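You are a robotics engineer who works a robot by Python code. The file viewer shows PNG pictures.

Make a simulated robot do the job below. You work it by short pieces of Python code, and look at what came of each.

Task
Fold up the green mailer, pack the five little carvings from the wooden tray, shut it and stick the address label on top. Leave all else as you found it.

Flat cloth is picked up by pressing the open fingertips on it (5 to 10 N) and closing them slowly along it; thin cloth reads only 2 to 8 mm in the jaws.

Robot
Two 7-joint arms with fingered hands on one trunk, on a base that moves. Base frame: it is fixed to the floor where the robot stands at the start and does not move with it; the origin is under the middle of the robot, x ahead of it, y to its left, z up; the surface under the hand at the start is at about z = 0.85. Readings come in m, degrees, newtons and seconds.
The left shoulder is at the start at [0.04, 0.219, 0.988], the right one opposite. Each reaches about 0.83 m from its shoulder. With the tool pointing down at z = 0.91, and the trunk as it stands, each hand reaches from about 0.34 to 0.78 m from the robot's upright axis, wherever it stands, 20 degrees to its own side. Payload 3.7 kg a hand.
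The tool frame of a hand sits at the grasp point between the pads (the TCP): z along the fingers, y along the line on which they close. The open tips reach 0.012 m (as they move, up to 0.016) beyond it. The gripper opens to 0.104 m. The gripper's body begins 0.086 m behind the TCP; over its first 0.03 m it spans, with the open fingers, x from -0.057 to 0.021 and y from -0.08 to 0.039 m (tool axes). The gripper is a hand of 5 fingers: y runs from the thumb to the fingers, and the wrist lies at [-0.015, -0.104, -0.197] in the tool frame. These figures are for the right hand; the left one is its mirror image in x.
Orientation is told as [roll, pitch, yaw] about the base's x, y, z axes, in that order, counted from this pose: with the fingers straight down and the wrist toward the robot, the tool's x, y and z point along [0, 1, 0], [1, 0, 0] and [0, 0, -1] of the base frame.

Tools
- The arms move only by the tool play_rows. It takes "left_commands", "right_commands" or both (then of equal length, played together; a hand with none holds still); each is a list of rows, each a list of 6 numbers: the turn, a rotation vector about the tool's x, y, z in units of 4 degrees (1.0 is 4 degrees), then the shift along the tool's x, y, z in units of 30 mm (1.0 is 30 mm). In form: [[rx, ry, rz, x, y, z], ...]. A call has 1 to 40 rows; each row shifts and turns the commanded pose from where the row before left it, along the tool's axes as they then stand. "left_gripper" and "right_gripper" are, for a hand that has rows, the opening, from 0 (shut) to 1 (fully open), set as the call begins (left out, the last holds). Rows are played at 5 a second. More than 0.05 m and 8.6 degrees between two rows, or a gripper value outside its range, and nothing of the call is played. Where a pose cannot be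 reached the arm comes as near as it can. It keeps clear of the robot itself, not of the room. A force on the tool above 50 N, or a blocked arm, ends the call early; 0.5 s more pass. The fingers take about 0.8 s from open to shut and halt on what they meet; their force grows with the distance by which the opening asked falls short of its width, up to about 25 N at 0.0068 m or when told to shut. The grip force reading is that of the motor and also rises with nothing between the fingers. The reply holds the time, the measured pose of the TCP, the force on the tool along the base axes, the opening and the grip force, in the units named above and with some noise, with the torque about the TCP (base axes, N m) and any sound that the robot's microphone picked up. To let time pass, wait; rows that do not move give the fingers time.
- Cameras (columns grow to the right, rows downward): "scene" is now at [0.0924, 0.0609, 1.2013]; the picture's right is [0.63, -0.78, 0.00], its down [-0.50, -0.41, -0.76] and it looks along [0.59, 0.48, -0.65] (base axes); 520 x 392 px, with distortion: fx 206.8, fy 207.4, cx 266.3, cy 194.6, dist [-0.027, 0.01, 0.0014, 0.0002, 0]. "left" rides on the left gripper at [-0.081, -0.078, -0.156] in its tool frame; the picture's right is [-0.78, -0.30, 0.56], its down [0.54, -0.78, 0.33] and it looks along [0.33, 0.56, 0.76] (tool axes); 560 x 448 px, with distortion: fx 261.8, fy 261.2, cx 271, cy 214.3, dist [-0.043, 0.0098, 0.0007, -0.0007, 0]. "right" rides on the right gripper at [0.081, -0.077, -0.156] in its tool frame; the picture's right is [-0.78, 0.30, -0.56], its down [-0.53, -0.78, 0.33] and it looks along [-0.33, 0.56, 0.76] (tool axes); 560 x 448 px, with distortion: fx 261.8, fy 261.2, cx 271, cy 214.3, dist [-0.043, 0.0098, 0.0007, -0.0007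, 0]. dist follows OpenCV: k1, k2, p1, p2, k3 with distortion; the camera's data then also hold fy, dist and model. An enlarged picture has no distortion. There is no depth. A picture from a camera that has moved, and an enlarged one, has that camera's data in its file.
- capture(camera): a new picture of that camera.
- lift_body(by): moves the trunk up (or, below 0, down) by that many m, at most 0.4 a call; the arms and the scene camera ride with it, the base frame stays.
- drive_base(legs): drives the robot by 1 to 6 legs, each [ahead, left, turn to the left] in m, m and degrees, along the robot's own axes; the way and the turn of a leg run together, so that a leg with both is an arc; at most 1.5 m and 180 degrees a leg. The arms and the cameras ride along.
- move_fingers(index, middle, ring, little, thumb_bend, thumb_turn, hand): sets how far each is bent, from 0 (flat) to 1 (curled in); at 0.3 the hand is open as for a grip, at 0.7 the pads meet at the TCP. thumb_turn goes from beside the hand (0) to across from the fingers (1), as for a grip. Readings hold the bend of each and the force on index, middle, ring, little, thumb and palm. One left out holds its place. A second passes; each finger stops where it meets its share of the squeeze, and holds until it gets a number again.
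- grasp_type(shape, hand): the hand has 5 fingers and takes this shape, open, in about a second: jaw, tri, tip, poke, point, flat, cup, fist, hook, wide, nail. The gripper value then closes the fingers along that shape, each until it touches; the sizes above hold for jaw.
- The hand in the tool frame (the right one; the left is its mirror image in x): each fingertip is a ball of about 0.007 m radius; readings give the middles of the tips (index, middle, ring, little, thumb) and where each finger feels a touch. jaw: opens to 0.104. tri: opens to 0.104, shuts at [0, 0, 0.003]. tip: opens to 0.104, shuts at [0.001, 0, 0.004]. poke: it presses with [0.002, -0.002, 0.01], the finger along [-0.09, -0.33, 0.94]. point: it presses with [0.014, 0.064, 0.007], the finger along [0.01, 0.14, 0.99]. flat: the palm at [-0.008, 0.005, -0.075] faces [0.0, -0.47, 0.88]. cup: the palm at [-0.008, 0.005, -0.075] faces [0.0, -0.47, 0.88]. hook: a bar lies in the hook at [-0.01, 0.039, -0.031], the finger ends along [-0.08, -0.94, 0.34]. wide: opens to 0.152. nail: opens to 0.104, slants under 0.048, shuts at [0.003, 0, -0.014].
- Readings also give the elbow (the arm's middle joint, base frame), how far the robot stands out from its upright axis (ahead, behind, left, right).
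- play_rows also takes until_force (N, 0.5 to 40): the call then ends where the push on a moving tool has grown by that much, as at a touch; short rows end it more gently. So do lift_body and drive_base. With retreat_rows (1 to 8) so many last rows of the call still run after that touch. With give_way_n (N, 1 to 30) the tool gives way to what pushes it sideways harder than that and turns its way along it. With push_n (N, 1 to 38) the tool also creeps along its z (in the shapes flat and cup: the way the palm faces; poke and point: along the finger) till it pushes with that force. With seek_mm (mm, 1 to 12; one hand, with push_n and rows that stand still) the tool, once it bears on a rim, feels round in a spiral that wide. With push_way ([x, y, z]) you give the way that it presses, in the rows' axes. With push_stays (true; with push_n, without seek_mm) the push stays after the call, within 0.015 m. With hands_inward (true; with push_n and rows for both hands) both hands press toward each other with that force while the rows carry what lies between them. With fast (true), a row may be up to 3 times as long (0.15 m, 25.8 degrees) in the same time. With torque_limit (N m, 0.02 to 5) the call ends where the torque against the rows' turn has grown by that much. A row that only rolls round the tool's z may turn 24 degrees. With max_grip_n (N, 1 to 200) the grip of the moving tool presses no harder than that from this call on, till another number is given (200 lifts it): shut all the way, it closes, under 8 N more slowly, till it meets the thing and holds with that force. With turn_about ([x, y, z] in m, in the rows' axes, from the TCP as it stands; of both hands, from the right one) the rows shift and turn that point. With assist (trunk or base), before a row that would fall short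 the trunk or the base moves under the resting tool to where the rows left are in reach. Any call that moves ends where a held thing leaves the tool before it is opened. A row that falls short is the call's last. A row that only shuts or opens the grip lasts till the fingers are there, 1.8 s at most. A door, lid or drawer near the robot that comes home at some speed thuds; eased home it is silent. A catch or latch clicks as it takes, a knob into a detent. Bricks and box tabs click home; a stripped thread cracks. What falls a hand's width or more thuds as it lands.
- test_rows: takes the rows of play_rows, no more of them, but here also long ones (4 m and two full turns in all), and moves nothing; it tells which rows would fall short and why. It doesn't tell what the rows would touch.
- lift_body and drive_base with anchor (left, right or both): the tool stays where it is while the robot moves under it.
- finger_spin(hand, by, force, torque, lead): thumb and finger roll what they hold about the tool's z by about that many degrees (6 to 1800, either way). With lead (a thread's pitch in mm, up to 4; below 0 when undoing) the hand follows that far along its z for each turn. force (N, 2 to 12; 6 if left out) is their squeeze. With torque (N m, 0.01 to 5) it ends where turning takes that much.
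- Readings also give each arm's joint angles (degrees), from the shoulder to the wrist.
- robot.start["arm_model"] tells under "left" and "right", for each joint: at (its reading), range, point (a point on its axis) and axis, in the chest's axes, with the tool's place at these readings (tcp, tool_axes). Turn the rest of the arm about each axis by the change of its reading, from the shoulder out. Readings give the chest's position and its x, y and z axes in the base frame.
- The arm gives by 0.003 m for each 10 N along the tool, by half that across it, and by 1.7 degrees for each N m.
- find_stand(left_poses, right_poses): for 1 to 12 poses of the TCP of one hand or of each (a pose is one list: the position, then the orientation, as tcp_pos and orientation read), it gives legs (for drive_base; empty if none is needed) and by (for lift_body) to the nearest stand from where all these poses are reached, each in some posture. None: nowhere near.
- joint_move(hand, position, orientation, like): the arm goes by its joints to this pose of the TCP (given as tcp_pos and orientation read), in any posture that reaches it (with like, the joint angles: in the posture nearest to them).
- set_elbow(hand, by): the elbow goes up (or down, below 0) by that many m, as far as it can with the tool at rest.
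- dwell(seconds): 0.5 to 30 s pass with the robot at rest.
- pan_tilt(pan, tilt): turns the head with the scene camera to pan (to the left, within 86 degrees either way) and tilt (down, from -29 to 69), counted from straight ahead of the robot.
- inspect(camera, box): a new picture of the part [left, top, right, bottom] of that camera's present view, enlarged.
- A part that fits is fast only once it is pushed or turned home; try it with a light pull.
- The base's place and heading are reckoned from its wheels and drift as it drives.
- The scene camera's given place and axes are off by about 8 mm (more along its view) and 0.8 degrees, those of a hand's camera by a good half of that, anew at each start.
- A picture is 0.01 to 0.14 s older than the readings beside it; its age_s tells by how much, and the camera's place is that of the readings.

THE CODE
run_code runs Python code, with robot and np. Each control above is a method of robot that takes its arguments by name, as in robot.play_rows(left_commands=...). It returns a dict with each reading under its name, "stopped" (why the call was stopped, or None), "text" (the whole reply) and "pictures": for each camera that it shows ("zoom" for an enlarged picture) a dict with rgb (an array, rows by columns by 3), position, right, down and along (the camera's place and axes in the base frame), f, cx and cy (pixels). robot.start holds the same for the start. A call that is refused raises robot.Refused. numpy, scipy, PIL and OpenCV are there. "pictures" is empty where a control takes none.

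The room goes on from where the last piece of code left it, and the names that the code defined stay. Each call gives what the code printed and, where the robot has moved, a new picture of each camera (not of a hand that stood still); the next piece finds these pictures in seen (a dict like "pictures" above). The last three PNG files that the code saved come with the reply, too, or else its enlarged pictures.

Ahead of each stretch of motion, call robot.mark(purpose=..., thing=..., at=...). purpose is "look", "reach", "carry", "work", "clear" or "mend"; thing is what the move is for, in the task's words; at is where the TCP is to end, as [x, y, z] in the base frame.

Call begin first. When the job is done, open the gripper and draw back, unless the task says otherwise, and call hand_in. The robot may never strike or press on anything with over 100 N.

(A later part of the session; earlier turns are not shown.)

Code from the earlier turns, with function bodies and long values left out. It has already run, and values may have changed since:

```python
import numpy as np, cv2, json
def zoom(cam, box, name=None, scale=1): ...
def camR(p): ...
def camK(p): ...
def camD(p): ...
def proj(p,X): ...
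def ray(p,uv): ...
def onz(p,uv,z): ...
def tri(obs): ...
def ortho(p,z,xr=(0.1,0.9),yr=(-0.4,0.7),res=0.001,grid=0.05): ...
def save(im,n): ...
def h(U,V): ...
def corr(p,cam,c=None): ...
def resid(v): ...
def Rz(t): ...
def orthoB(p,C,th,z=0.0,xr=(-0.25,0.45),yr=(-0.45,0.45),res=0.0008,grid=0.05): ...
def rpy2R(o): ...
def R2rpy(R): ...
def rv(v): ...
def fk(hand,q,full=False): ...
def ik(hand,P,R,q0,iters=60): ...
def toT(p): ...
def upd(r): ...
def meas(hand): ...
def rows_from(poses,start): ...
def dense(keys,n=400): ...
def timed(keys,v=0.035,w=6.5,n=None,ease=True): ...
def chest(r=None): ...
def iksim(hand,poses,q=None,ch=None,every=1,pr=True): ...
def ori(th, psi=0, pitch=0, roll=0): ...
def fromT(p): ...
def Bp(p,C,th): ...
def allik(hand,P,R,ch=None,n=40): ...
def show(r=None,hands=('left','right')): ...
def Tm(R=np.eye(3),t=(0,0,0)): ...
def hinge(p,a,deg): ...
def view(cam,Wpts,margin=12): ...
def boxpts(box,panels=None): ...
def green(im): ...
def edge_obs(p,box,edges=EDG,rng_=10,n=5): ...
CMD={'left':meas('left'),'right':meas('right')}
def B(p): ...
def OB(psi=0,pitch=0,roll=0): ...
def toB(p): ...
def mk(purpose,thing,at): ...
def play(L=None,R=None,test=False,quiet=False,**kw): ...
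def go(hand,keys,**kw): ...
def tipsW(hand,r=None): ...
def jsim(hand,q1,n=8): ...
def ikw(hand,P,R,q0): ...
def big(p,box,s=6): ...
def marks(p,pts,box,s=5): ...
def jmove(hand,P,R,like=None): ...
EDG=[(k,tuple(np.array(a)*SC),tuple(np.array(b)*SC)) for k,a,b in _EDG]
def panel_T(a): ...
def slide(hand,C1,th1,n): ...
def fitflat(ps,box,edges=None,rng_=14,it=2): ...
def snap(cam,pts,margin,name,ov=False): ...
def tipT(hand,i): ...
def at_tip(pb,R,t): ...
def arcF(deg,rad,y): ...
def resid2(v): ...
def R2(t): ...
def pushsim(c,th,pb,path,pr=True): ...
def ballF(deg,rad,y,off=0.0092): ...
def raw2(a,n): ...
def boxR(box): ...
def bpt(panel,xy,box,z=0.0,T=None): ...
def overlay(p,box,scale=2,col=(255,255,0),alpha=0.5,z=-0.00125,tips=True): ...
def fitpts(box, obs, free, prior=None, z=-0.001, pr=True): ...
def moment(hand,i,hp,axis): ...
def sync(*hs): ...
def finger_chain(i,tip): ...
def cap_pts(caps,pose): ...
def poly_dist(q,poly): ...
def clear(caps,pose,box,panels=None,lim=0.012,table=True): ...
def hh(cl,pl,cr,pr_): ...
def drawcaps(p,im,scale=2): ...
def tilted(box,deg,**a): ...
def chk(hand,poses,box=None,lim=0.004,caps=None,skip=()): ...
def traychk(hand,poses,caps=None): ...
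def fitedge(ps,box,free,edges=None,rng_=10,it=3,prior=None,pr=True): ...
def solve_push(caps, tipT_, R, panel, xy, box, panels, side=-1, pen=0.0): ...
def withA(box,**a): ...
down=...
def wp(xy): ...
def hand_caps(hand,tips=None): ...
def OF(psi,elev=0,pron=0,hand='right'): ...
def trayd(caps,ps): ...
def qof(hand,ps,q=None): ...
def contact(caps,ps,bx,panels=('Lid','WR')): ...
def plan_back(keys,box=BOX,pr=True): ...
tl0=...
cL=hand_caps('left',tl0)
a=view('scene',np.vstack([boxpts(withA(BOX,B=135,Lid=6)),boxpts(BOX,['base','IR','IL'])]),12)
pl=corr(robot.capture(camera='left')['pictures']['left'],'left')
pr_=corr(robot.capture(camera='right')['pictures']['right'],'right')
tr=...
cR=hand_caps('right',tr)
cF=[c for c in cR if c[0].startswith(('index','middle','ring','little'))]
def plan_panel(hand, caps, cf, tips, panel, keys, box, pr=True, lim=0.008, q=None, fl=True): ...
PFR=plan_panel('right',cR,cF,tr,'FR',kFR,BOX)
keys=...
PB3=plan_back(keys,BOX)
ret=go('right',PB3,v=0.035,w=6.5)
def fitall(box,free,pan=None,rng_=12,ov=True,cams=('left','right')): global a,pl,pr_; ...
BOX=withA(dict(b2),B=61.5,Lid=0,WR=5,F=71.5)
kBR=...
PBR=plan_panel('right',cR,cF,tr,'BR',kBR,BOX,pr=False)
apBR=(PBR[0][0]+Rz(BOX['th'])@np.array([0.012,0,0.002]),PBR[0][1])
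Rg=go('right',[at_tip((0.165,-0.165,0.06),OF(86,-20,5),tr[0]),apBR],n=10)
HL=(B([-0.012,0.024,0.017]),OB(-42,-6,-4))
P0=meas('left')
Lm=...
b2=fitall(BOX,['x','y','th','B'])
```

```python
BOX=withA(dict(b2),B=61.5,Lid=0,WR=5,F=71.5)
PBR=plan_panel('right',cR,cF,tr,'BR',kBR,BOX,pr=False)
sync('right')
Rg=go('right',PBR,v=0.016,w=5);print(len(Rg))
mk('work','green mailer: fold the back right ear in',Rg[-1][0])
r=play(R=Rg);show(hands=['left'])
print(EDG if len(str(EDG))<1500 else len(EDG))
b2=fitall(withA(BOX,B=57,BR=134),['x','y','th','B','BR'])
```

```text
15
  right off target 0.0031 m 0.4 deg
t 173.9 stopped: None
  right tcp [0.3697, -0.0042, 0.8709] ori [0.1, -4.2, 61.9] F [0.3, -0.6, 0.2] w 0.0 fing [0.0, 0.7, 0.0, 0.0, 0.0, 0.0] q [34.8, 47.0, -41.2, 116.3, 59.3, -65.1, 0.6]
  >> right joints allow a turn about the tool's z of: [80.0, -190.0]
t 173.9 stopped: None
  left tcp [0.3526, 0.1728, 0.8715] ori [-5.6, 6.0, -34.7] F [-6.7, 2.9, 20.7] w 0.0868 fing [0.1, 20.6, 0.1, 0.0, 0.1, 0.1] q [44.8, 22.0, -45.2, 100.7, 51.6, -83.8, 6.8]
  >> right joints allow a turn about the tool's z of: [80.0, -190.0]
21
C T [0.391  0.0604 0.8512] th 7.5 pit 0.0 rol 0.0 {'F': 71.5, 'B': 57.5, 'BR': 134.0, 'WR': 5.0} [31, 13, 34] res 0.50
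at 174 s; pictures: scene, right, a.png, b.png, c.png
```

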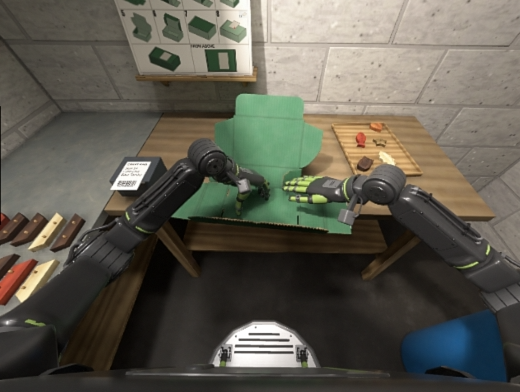

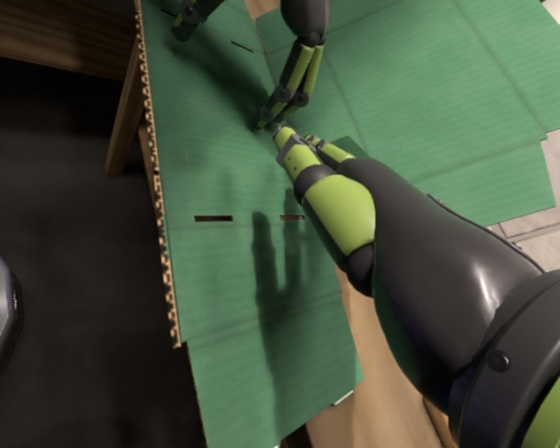

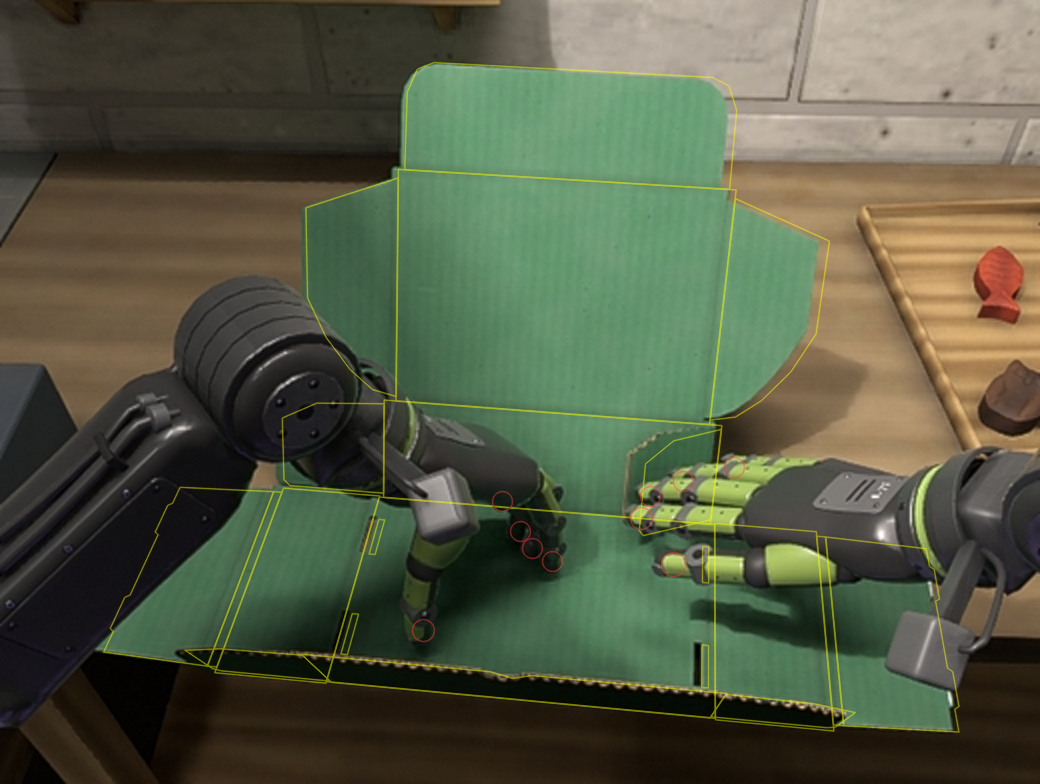

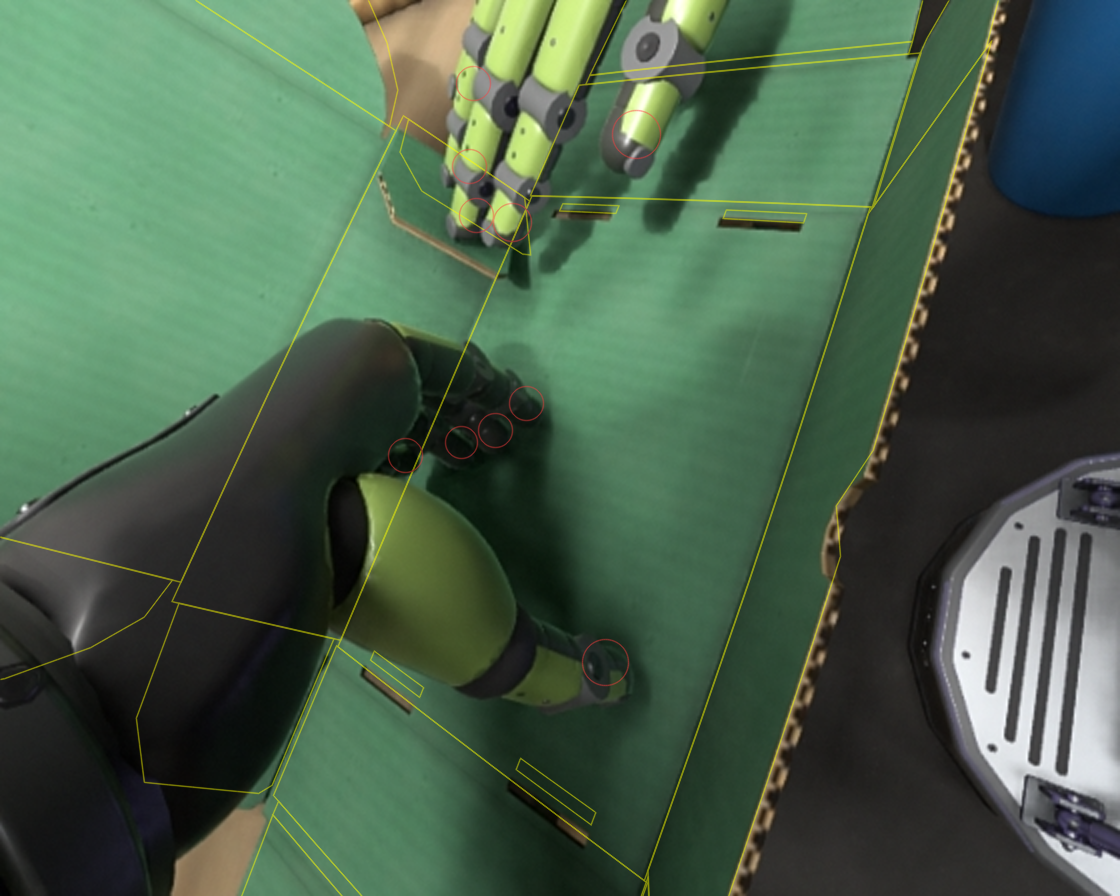

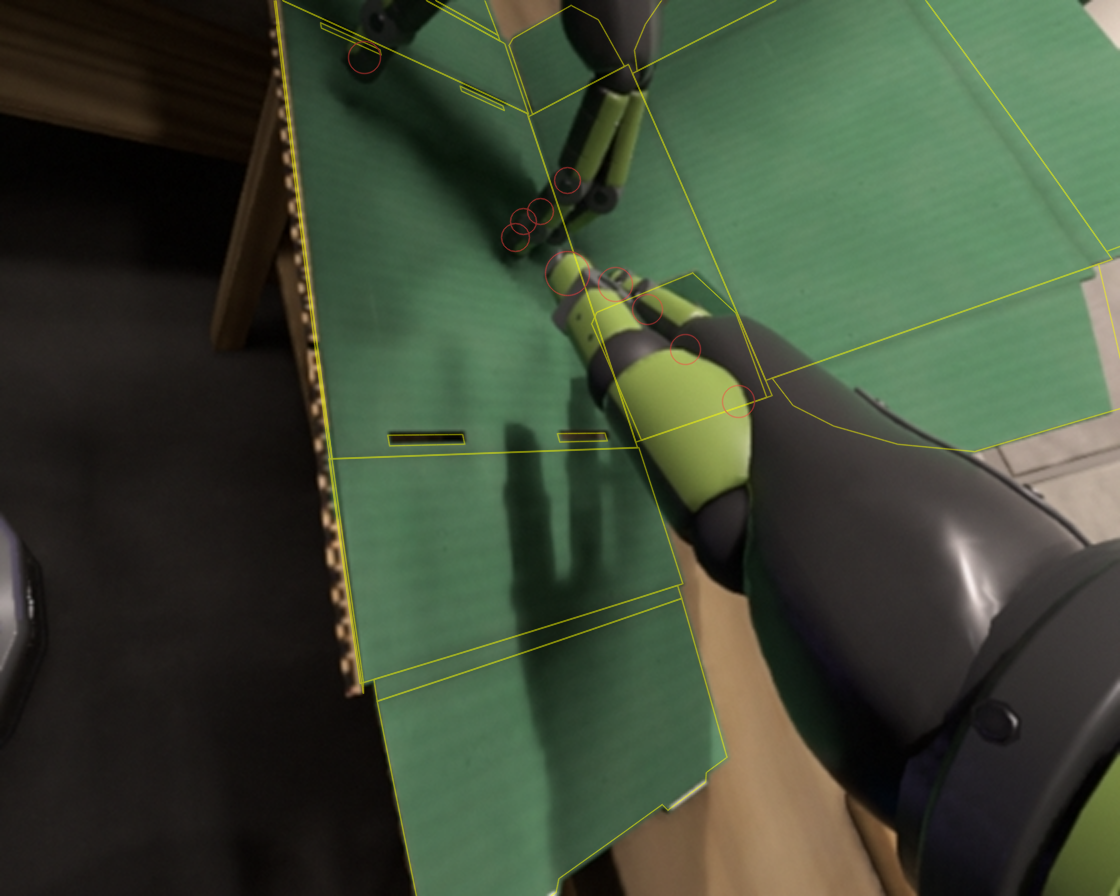

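```python
print(EDG)
b3=fitpts(withA(BOX,B=58,BR=140),[(pl,{'earB2R':(395,220),'earB3R':(505,277),'earB1R':(381,178)}),(a,{'earB2R':(628,452),'earB1R':(657,433)})],['B','BR'],prior={'B':3})
b4=fitedge([a,pl],withA(BOX,B=58,BR=b3['a']['BR']),['x','y','th','B'],rng_=8)
r=upd(robot.dwell(seconds=0.5));show()
print(np.round(toB(tipsW('right')),3))
save(overlay(pl,withA(b4,BR=b3['a']['BR'])),'b.png')
```

```text
[('F', (np.float64(-0.144525), np.float64(0.1025)), (np.float64(-0.144525), np.float64(0.020499999999999997))), ('F', (np.float64(-0.144525), np.float64(-0.1025)), (np.float64(-0.144525), np.float64(-0.020499999999999997))), ('Flap', (np.float64(0.35567499999999996), np.float64(0.07175)), (np.float64(0.35567499999999996), np.float64(-0.0))), ('IL', (np.float64(-0.07257), np.float64(0.199875)), (np.float64(-0.0700075), np.float64(0.255225))), ('IL', (np.float64(0.07257), np.float64(0.199875)), (np.float64(0.0700075), np.float64(0.255225))), ('IL', (np.float64(-0.018449999999999998), np.float64(0.2606575)), (np.float64(0.018449999999999998), np.float64(0.2606575))), ('FL', (np.float64(-0.09019999999999999), np.float64(0.18654999999999997)), (np.float64(-0.12094999999999999), np.float64(0.18654999999999997))), ('BL', (np.float64(0.09019999999999999), np.float64(0.18654999999999997)), (np.float64(0.12094999999999999), np.float64(0.18654999999999997))), ('FL', (np.float64(-0.1419625), np.float64(0.12299999999999998)), (np.float64(-0.1399125), np.float64(0.1558))), ('BL', (np.float64(0.1409375), np.float64(0.1435)), (np.float64(0.1399125), np.float64(0.158875))), ('WL', (np.float64(0.21524999999999997), np.float64(0.167075)), (np.float64(0.26137499999999997), np.float64(0.167075))), ('WL', (np.float64(0.2690625), np.float64(0.1599)), (np.float64(0.28495), np.float64(0.1153125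))), ('IR', (np.float64(-0.07257), np.float64(-0.199875)), (np.float64(-0.0700075), np.float64(-0.255225))), ('IR', (np.float64(0.07257), np.float64(-0.199875)), (np.float64(0.0700075), np.float64(-0.255225))), ('IR', (np.float64(-0.018449999999999998), np.float64(-0.2606575)), (np.float64(0.018449999999999998), np.float64(-0.2606575))), ('FR', (np.float64(-0.09019999999999999), np.float64(-0.18654999999999997)), (np.float64(-0.12094999999999999), np.float64(-0.18654999999999997))), ('BR', (np.float64(0.09019999999999999), np.float64(-0.18654999999999997)), (np.float64(0.12094999999999999), np.float64(-0.18654999999999997))), ('FR', (np.float64(-0.1419625), np.float64(-0.12299999999999998)), (np.float64(-0.1399125), np.float64(-0.1558))), ('BR', (np.float64(0.1409375), np.float64(-0.1435)), (np.float64(0.1399125), np.float64(-0.158875))), ('WR', (np.float64(0.21524999999999997), np.float64(-0.167075)), (np.float64(0.26137499999999997), np.float64(-0.167075))), ('WR', (np.float64(0.2690625), np.float64(-0.1599)), (np.float64(0.28495), np.float64(-0.1153125)))]
C T [0.3908 0.0651 0.8512] th 7.6 pit 0.0 rol 0.0 {'F': 71.5, 'B': 52.5, 'BR': 141.0, 'WR': 5.0}
 px res med 0.2 max 1.2
C T [0.3915 0.0654 0.8512] th 7.5 pit 0.0 rol 0.0 {'F': 71.5, 'B': 54.8, 'BR': 141.0, 'WR': 5.0} [39, 14] res 0.44
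t 174.4 stopped: None
  left tcp [0.3524, 0.1729, 0.8719] ori [-5.6, 5.9, -34.7] F [-6.5, 4.0, 21.1] w 0.0871 fing [0.0, 21.2, 0.0, 0.0, 0.1, 0.0] q [44.8, 22.0, -45.2, 100.7, 51.6, -83.8, 6.8]
  right tcp [0.3694, -0.0041, 0.8705] ori [0.1, -4.2, 61.9] F [-0.1, -0.2, 1.0] w 0.0 fing [0.0, 0.5, 0.0, 0.0, 0.1, 0.0] q [34.7, 47.0, -41.2, 116.3, 59.2, -65.1, 0.5]
[[ 0.029 -0.07   0.052]
 [ 0.053 -0.077  0.046]
 [ 0.065 -0.096  0.051]
 [ 0.07  -0.127  0.062]
 [-0.019 -0.089  0.07 ]]
at 174 s; pictures: scene, b.png
```

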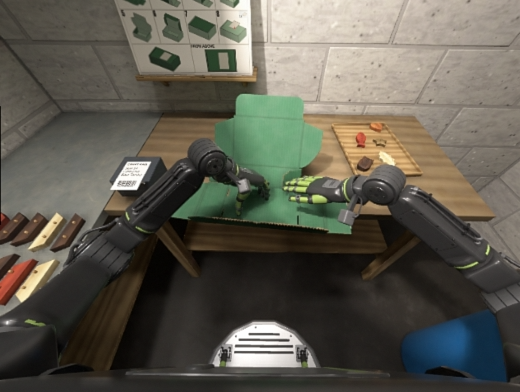

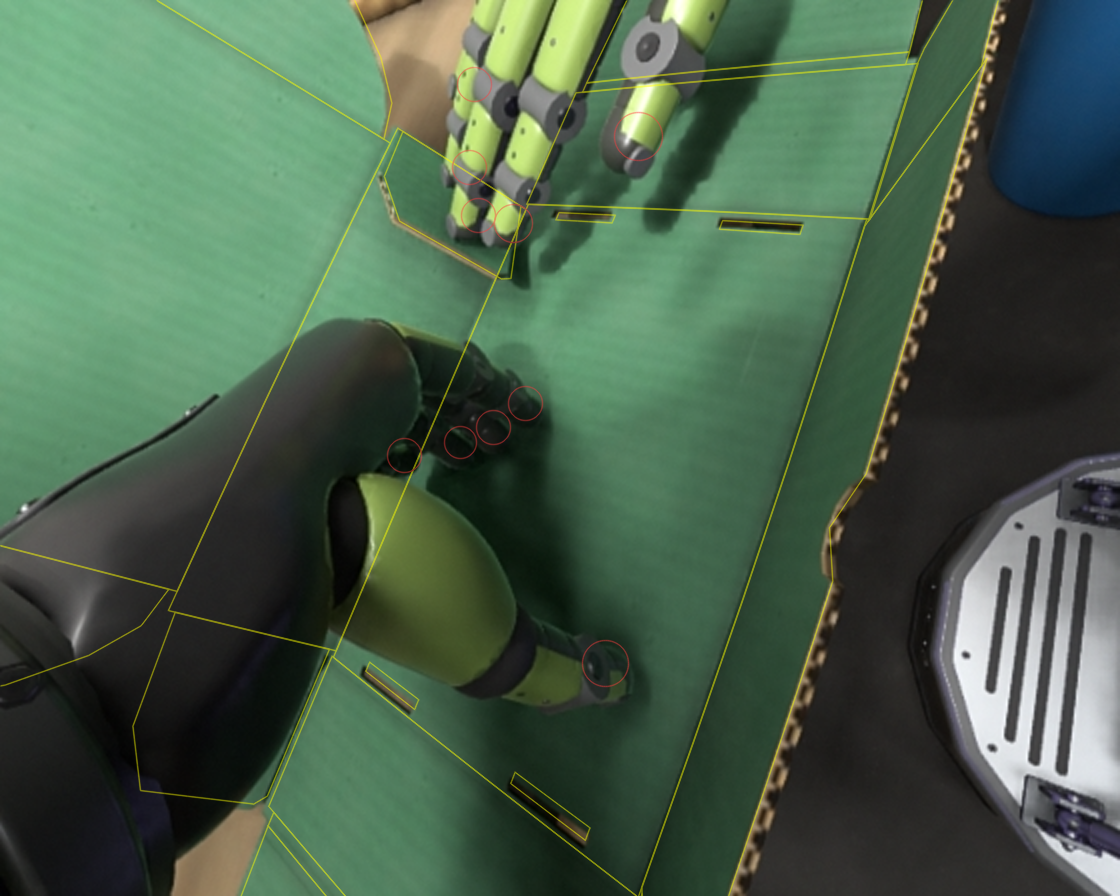

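```python
BOX=withA(dict(b4),B=61.5,BR=0)
P2=plan_panel('right',cR,cF,tr,'BR',[(dict(B=53,BR=152),OF(50,-24,0),1,(0.106,-0.172)),(dict(B=52,BR=164),OF(46,-24,0),1,(0.106,-0.172))],BOX)
Rg=go('right',P2,n=4)
r=play(R=Rg)
b3=fitall(withA(BOX,B=52,BR=160),['B'],cams=('left',))
print(np.round(toB(tipsW('right')),3))
```

```text
{'B': 53, 'BR': 152} tip [ 0.067 -0.068  0.043] ('middle3', array([ 0.106, -0.172])) [] [ 38.  45. -46. 116.  53. -65.   9.] 0.000 tray 0.182
{'B': 52, 'BR': 164} tip [ 0.076 -0.062  0.037] ('middle3', array([ 0.106, -0.172])) [] [ 39.  44. -50. 116.  48. -64.  16.] 0.000 tray 0.185
  right off target 0.0019 m 0.5 deg
t 175.7 stopped: None
  right tcp [0.3783, 0.0251, 0.8607] ori [-0.2, -4.2, 53.9] F [-0.8, 0.4, 0.0] w 0.0 fing [0.0, 0.6, 0.0, 0.0, 0.0, 0.0] q [34.8, 40.9, -43.3, 115.7, 47.2, -67.9, 11.8]
  >> right joints allow a turn about the tool's z of: [90.0, -190.0]
C T [0.3915 0.0654 0.8512] th 7.5 pit 0.0 rol 0.0 {'F': 71.5, 'B': 50.9, 'BR': 160.0, 'WR': 5.0} [41, 16] res 0.40
[[ 0.052 -0.05   0.042]
 [ 0.074 -0.06   0.036]
 [ 0.084 -0.08   0.041]
 [ 0.085 -0.111  0.052]
 [ 0.002 -0.062  0.06 ]]
at 176 s; pictures: scene, right, a.png, b.png, c.png
```

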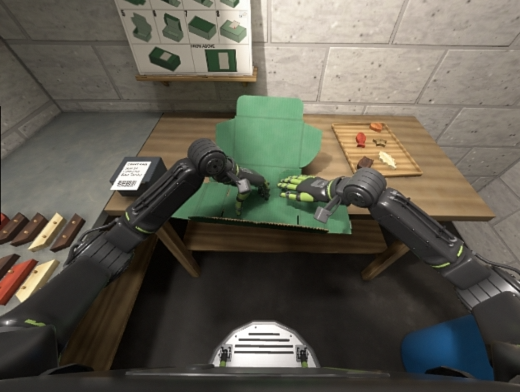

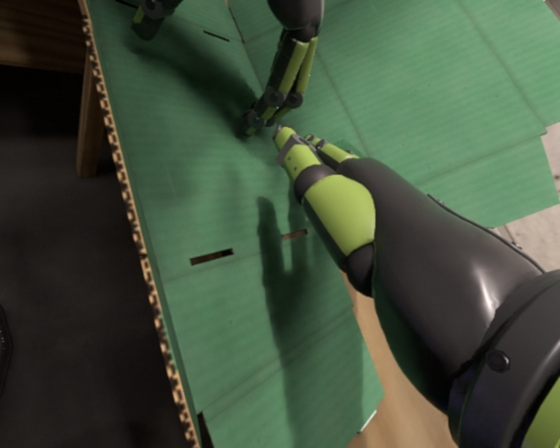

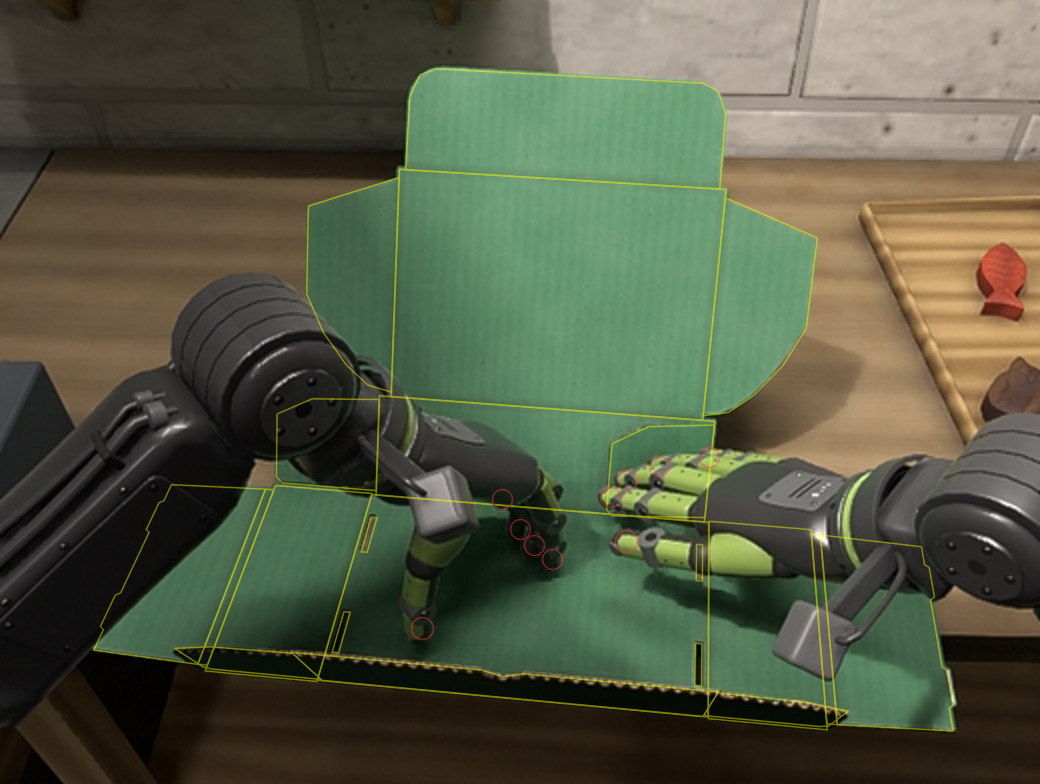

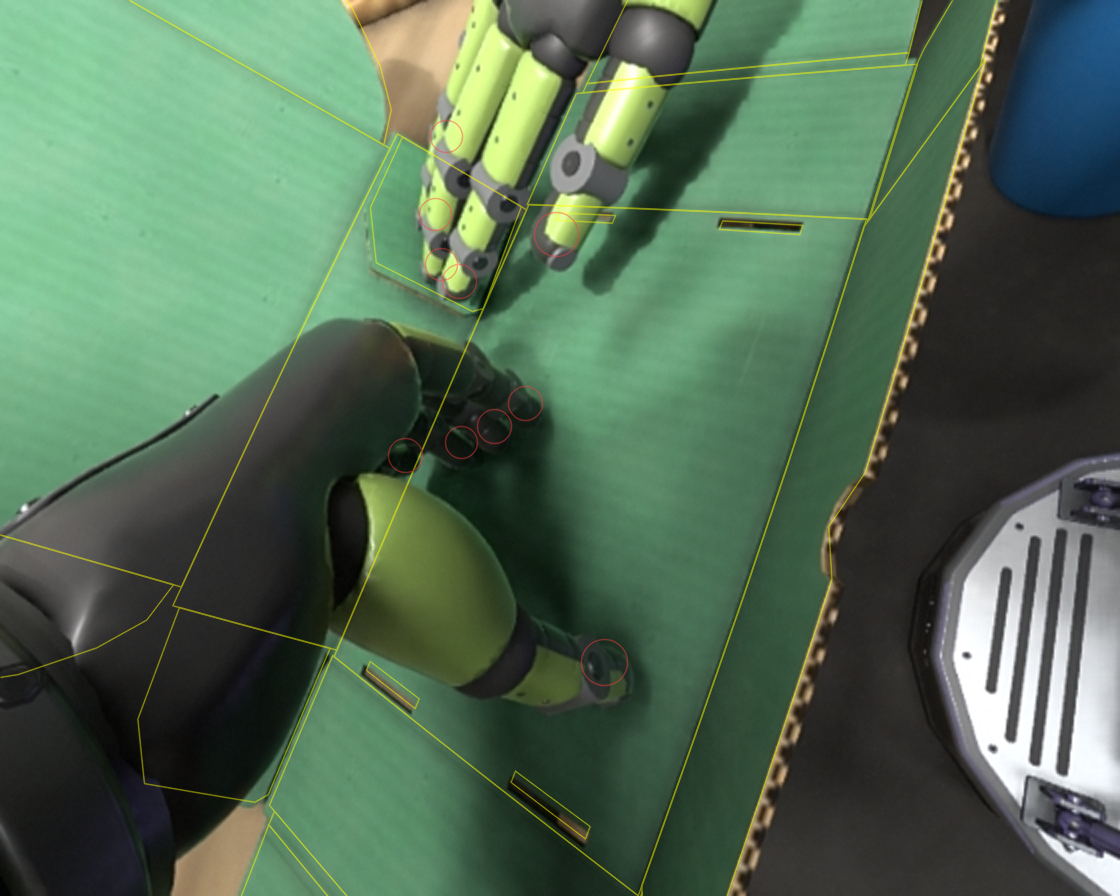

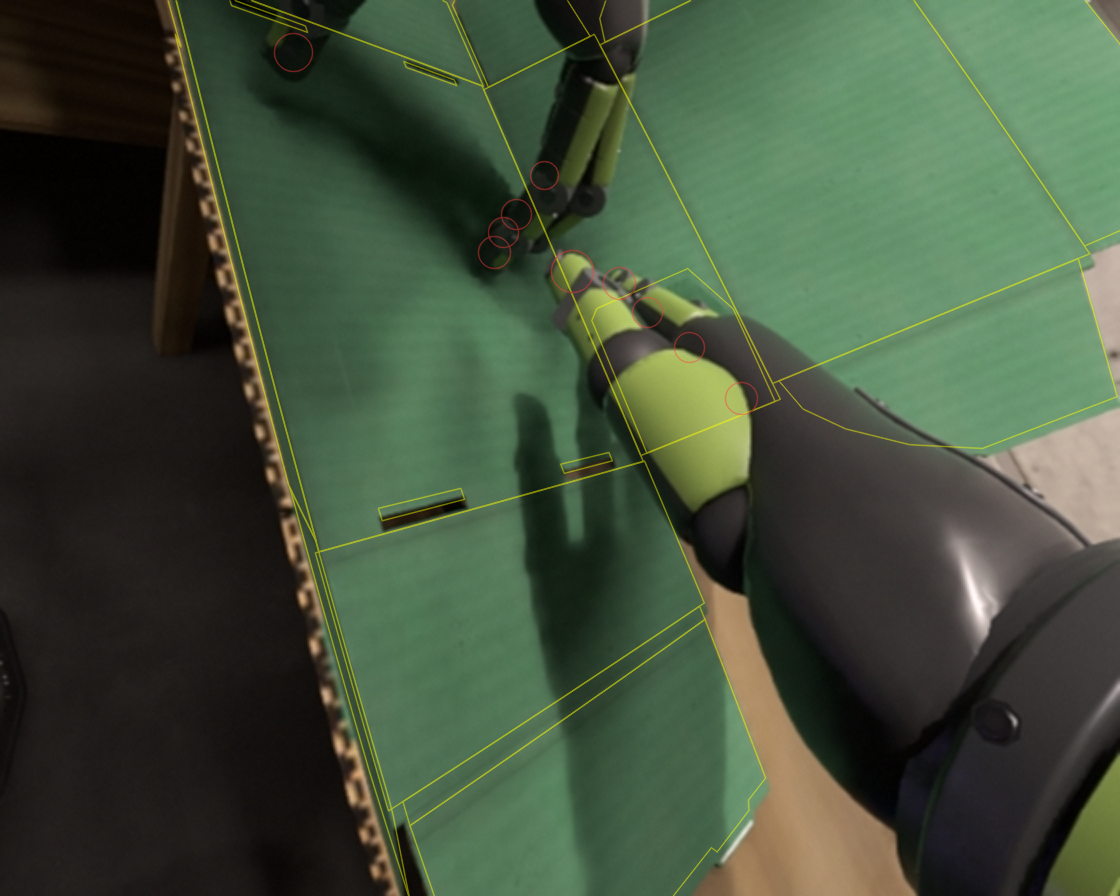

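```python
BOX=withA(BOX,B=61.5,BR=83)
kFR=[(dict(F=72,FR=0),OF(58,-22,0),2,(-0.107,-0.176)),
     (dict(F=79,FR=25),OF(60,-24,0),2,(-0.106,-0.180)),
     (dict(F=79,FR=50),OF(66,-26,0),1,(-0.106,-0.167)),
     (dict(F=75,FR=75),OF(74,-29,-4),1,(-0.106,-0.174)),
     (dict(F=71,FR=100),OF(82,-33,-12),1,(-0.108,-0.178)),
     (dict(F=68,FR=122),OF(88,-38,-22),0,(-0.110,-0.165)),
     (dict(F=65,FR=145),OF(94,-42,-34),0,(-0.112,-0.170)),
     (dict(F=64,FR=163),OF(98,-45,-42),0,(-0.114,-0.172))]
PFR=plan_panel('right',cR,cF,tr,'FR',kFR,BOX)
print([hh(cL,meas('left'),cR,p) for p in PFR[-3:]])
```

```text
{'F': 72, 'FR': 0} tip [-0.093 -0.176  0.026] ('ring3', array([-0.107, -0.176])) [] [  1.  86. -38. 140.  52. -28.   9.] 0.000 tray 0.248
{'F': 79, 'FR': 25} tip [-0.062 -0.177  0.032] ('ring3', array([-0.106, -0.18 ])) [] [ 11.  81. -37. 135.  68. -37.  -5.] 0.000 tray 0.218
{'F': 79, 'FR': 50} tip [-0.048 -0.155  0.035] ('middle3', array([-0.106, -0.167])) [] [ 21.  73. -37. 126.  81. -50. -20.] 0.000 tray 0.191
{'F': 75, 'FR': 75} tip [-0.031 -0.138  0.042] ('middle3', array([-0.106, -0.174])) [] [ 34.  64. -41. 118.  88. -65. -26.] 0.000 tray 0.184
{'F': 71, 'FR': 100} tip [-0.026 -0.112  0.05 ] ('middle3', array([-0.108, -0.178])) [] [ 47.  56. -48. 110.  92. -76. -24.] 0.000 tray 0.190
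{'F': 68, 'FR': 122} tip [-0.045 -0.095  0.048] ('index3', array([-0.11 , -0.165])) [('BR', 'little3', -1.0)] [ 56.  49. -57. 102.  94. -83. -19.] 0.000 tray 0.189
{'F': 65, 'FR': 145} tip [-0.056 -0.074  0.048] ('index3', array([-0.112, -0.17 ])) [] [ 62.  44. -64.  97.  99. -87. -11.] 0.000 tray 0.205
{'F': 64, 'FR': 163} tip [-0.07  -0.063  0.044] ('index3', array([-0.114, -0.172])) [] [ 66.  41. -69.  96. 102. -88.  -5.] 0.000 tray 0.219
[('index2', 'middle3', 70.8), ('index2', 'ring3', 63.0), ('index3', 'ring3', 65.8)]
at 176 s; pictures: none, as the robot has not moved
```

```python
kFR[0]=(dict(F=72,FR=0),OF(65,-18,0),2,(-0.107,-0.176));kFR[1]=(dict(F=79,FR=25),OF(64,-21,0),2,(-0.106,-0.180));kFR[2]=(dict(F=79,FR=50),OF(68,-25,0),1,(-0.106,-0.167))
kFR[5]=(dict(F=68,FR=122),OF(86,-40,-24),0,(-0.112,-0.160))
PFR=plan_panel('right',cR,cF,tr,'FR',kFR,BOX)
sync('right')
RB=Rz(BOX['th'])
apFR=(PFR[0][0]+RB@np.array([-0.013,0,0.004]),PFR[0][1])
out=go('right',[at_tip((0.043,-0.095,0.052),OF(54,-23,0),tr[1]),at_tip((0.02,-0.155,0.07),OF(61,-20,0),tr[1]),at_tip((-0.06,-0.175,0.088),OF(66,-18,0),tr[1]),at_tip((-0.122,-0.172,0.078),OF(68,-17,0),tr[1]),apFR],v=0.028,w=6)
chk('right',out[4:],BOX,lim=0.006,caps=cR);iksim('right',out,every=2)
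play(R=out,test=True)
```

```text
{'F': 72, 'FR': 0} tip [-0.093 -0.176  0.026] ('ring3', array([-0.107, -0.176])) [] [  3.  87. -41. 134.  78. -20. -22.] 0.000 tray 0.245
{'F': 79, 'FR': 25} tip [-0.062 -0.177  0.032] ('ring3', array([-0.106, -0.18 ])) [] [ 10.  82. -38. 131.  79. -32. -19.] 0.000 tray 0.216
{'F': 79, 'FR': 50} tip [-0.048 -0.155  0.035] ('middle3', array([-0.106, -0.167])) [] [ 21.  73. -37. 125.  84. -50. -25.] 0.000 tray 0.190
{'F': 75, 'FR': 75} tip [-0.031 -0.138  0.042] ('middle3', array([-0.106, -0.174])) [] [ 33.  64. -41. 118.  87. -65. -26.] 0.000 tray 0.184
{'F': 71, 'FR': 100} tip [-0.026 -0.112  0.05 ] ('middle3', array([-0.108, -0.178])) [] [ 47.  56. -48. 110.  92. -77. -24.] 0.000 tray 0.190
{'F': 68, 'FR': 122} tip [-0.05  -0.098  0.048] ('index3', array([-0.112, -0.16 ])) [('BR', 'little3', 7.4)] [ 56.  50. -58. 104.  94. -83. -13.] 0.000 tray 0.193
{'F': 65, 'FR': 145} tip [-0.056 -0.074  0.048] ('index3', array([-0.112, -0.17 ])) [] [ 62.  44. -64.  97.  99. -87. -11.] 0.000 tray 0.205
{'F': 64, 'FR': 163} tip [-0.07  -0.063  0.044] ('index3', array([-0.114, -0.172])) [] [ 66.  41. -69.  96. 102. -88.  -5.] 0.000 tray 0.219
right near: clear
0 [ 35.  44. -44. 117.  51. -66.  10.] err 0.000 elbow [ 0.19 -0.35  0.98]
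2 [ 33.  56. -42. 120.  65. -58.  -2.] err 0.000 elbow [ 0.16 -0.4   1.02]
4 [ 29.  68. -38. 118.  83. -50. -19.] err 0.000 elbow [ 0.13 -0.44  1.06]
6 [ 20.  80. -34. 124.  96. -41. -30.] err 0.000 elbow [ 0.1  -0.47  1.11]
8 [ 13.  94. -37. 133. 106. -27. -39.] err 0.000 elbow [ 0.08 -0.48  1.18]
10 [ 11.  98. -46. 138. 101. -17. -40.] err 0.000 elbow [ 0.07 -0.48  1.2 ]
12 [  8.  90. -47. 136.  74. -17. -18.] err 0.000 elbow [ 0.08 -0.48  1.15]
TEST 13 rows: every row is in reach
right fingertips at the last pose, as now bent (base frame): [[0.241, -0.022, 0.884], [0.264, -0.021, 0.878], [0.283, -0.035, 0.882], [0.298, -0.065, 0.891], [0.201, -0.057, 0.898]]
at 176 s; pictures: scene
```

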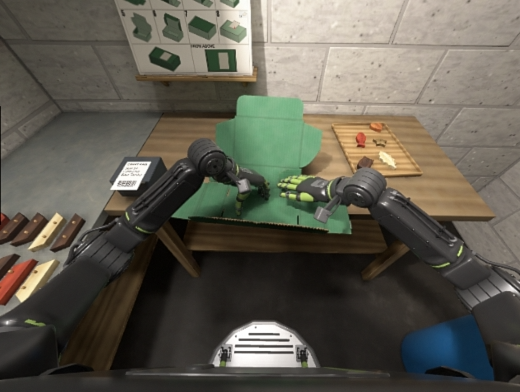

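```python
out=go('right',[at_tip((0.043,-0.095,0.052),OF(54,-23,0),tr[1]),at_tip((0.005,-0.165,0.052),OF(60,-20,0),tr[1]),at_tip((-0.06,-0.208,0.04),OF(64,-18,0),tr[1]),at_tip((-0.122,-0.206,0.03),OF(66,-18,0),tr[1]),apFR],v=0.028,w=6)
chk('right',out[4:],BOX,lim=0.006,caps=cR);iksim('right',out,every=2)
mk('reach','green mailer: front right ear',apFR[0])
r=play(R=out)
b3=fitall(BOX,['x','y','th','B','F'],cams=('left',))
print(np.round(toB(tipsW('right')),3))
```

```text
right near: clear
0 [ 35.  44. -44. 117.  51. -66.  10.] err 0.000 elbow [ 0.19 -0.35  0.98]
2 [ 33.  56. -42. 120.  65. -58.  -1.] err 0.000 elbow [ 0.16 -0.4   1.02]
4 [ 25.  69. -38. 120.  79. -47. -16.] err 0.000 elbow [ 0.13 -0.44  1.06]
6 [ 14.  82. -36. 121.  97. -34. -35.] err 0.000 elbow [ 0.09 -0.47  1.11]
8 [  7.  94. -41. 126. 116. -21. -56.] err 0.000 elbow [ 0.08 -0.48  1.18]
10 [ 10.  98. -52. 133. 114. -13. -58.] err 0.000 elbow [ 0.07 -0.48  1.2 ]
12 [  6.  90. -45. 136.  74. -17. -18.] err 0.000 elbow [ 0.08 -0.48  1.15]
  right off target 0.0027 m 0.3 deg
t 178.9 stopped: None
  right tcp [0.2246, -0.1147, 0.8427] ori [0.1, -9.7, 72.4] F [1.0, -0.5, -0.9] w 0.0 fing [0.1, 0.1, 0.0, 0.1, 0.0, 0.1] q [-21.0, 93.2, -18.5, 136.9, 74.2, -15.7, -15.9]
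  >> right joints allow a turn about the tool's z of: [0.0, 0.0]
C T [0.3932 0.0656 0.8512] th 7.6 pit 0.0 rol 0.0 {'F': 71.6, 'B': 50.3, 'BR': 83.0, 'WR': 5.0} [54, 30] res 0.85
[[-0.148 -0.161  0.029]
 [-0.124 -0.16   0.023]
 [-0.107 -0.176  0.032]
 [-0.097 -0.206  0.041]
 [-0.192 -0.186  0.047]]
at 179 s; pictures: scene, right, a.png, b.png, c.png
```

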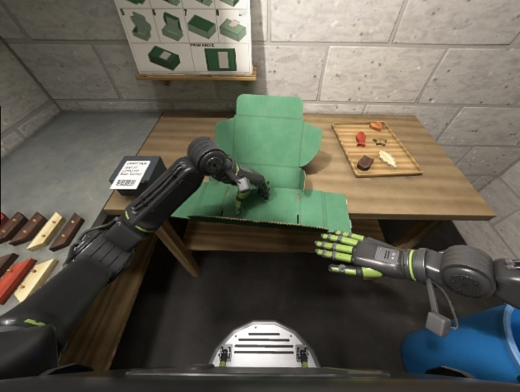

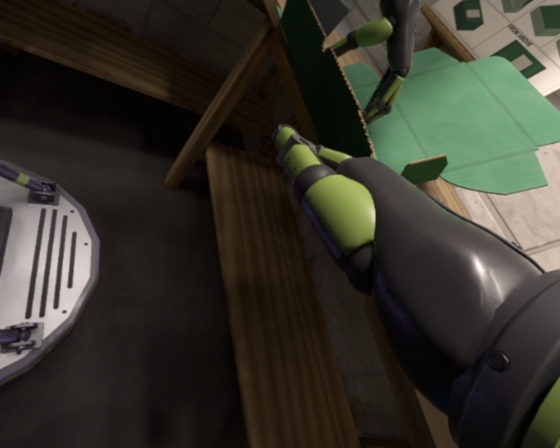

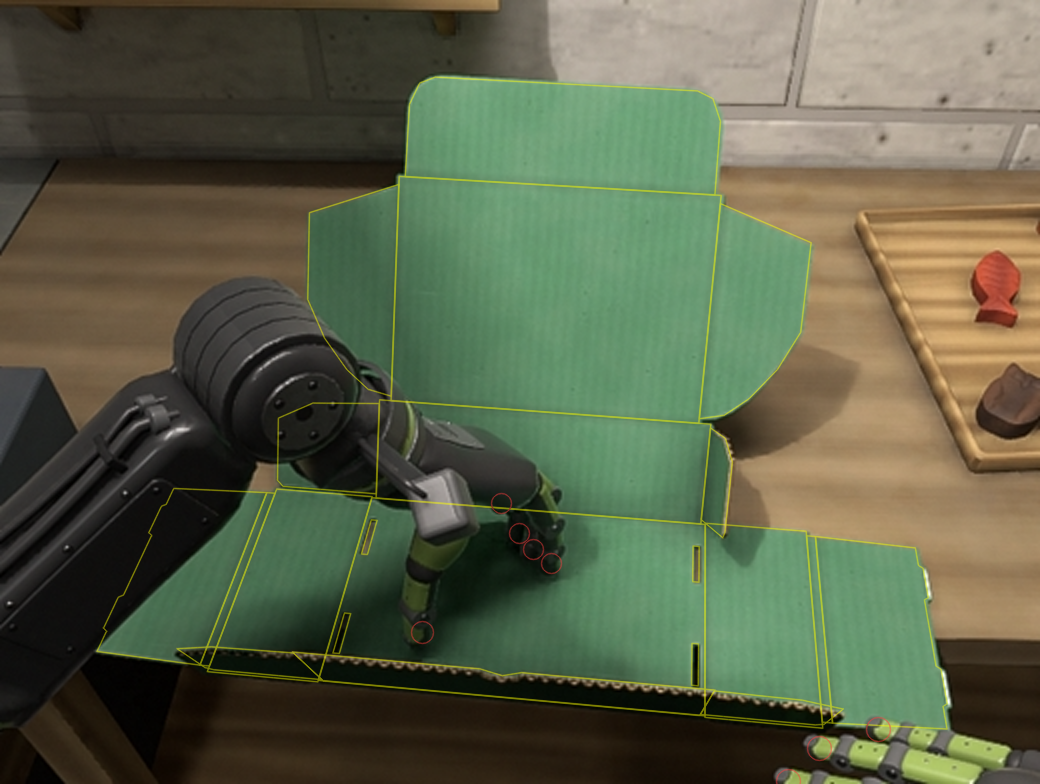

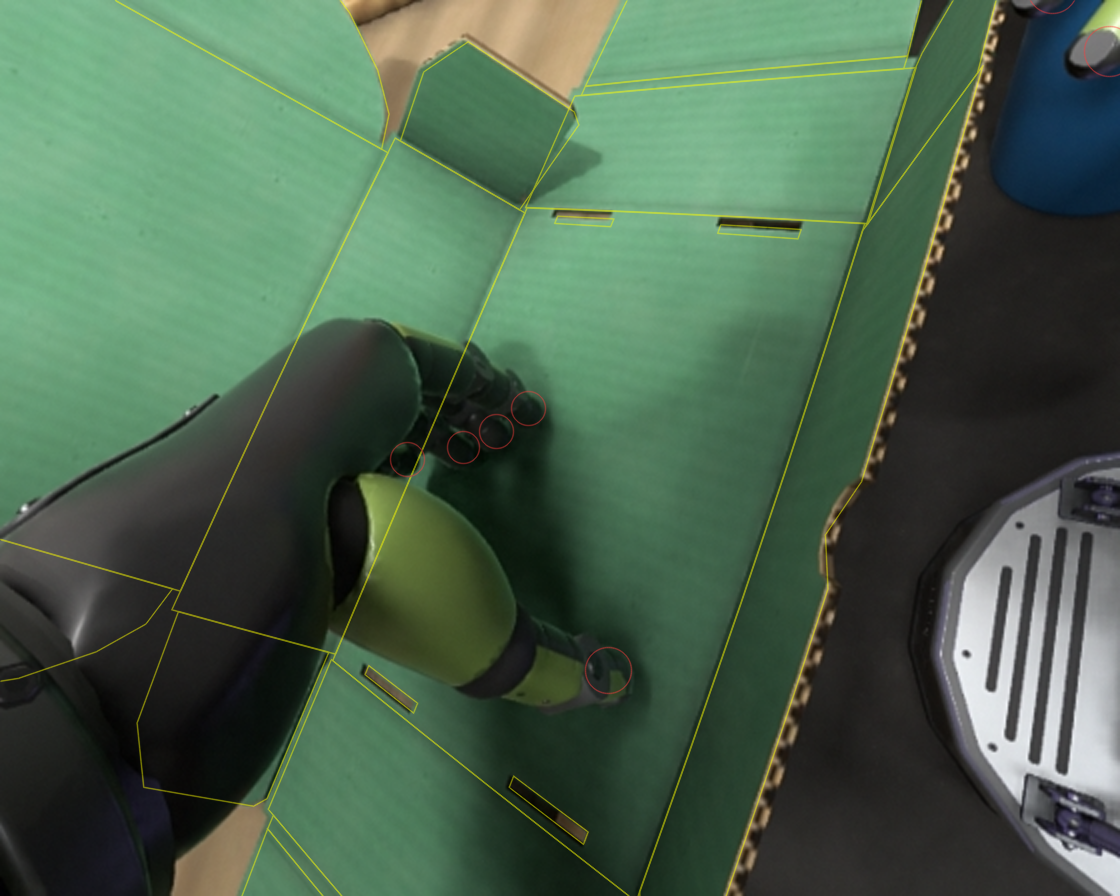

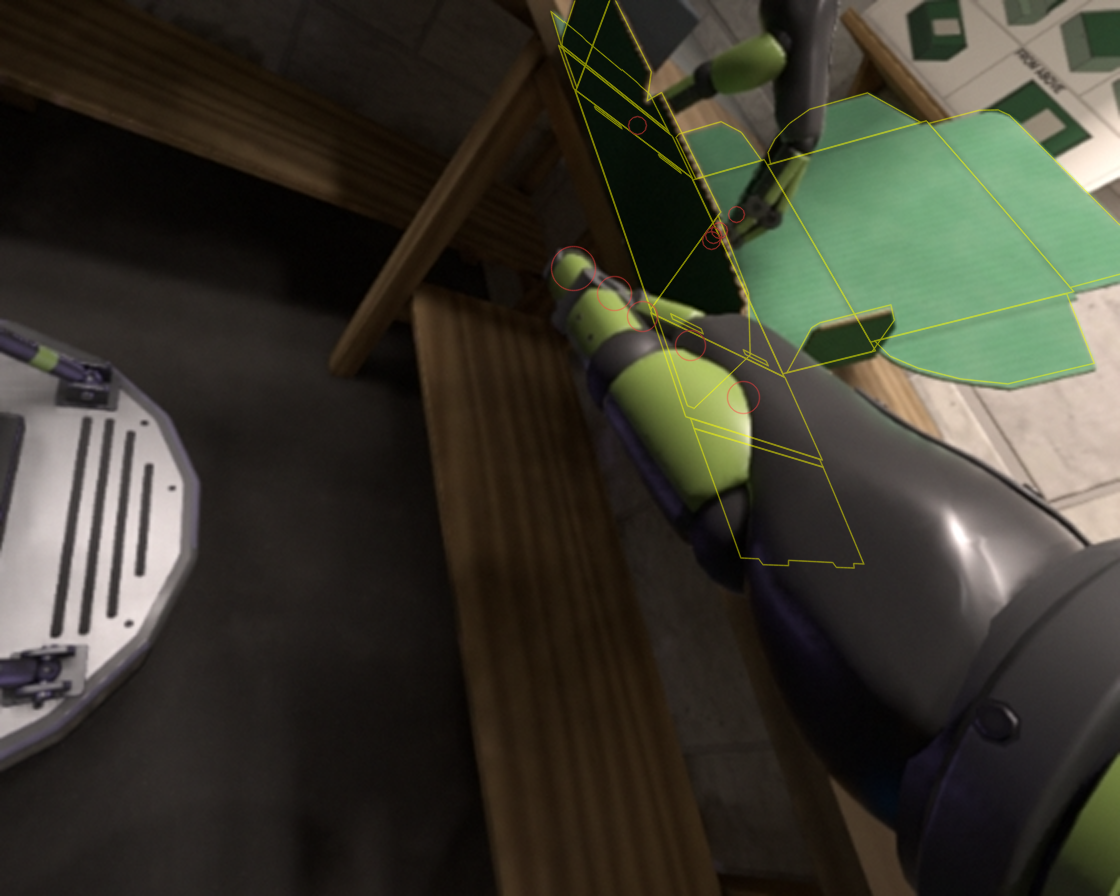

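```python
BOX=withA(BOX,B=50.5,BR=82,F=71.5)
sync('right')
Rg=go('right',PFR,v=0.017,w=5);print(len(Rg))
mk('work','green mailer: fold the front right ear in',Rg[-1][0])
r=play(R=Rg);show(hands=['left'])
b3=fitall(withA(BOX,F=63,FR=163),['x','y','th','B','F'],cams=('left',))
```

```text
16
  right off target 0.0014 m 0.2 deg
t 182.7 stopped: None
  right tcp [0.2977, -0.0145, 0.9062] ori [30.6, 22.0, 85.5] F [-0.2, -1.2, -0.2] w 0.0962 fing [0.4, 0.1, 0.0, 0.0, 0.1, 0.0] q [52.5, 35.6, -48.9, 96.7, 91.5, -100.9, -3.7]
  >> right joints allow a turn about the tool's z of: [180.0, -90.0]
t 182.7 stopped: None
  left tcp [0.353, 0.1728, 0.8716] ori [-5.6, 5.9, -34.8] F [-6.7, 3.0, 21.7] w 0.0869 fing [0.0, 21.0, 0.0, 0.1, 0.1, 0.0] q [44.8, 22.0, -45.2, 100.7, 51.7, -83.7, 6.7]
  >> right joints allow a turn about the tool's z of: [180.0, -90.0]
C T [0.3924 0.0664 0.8512] th 7.5 pit 0.0 rol 0.0 {'F': 62.9, 'B': 50.4, 'FR': 163.0, 'BR': 82.0, 'WR': 5.0} [61, 22] res 0.54
at 183 s; pictures: scene, right, a.png, b.png, c.png
```

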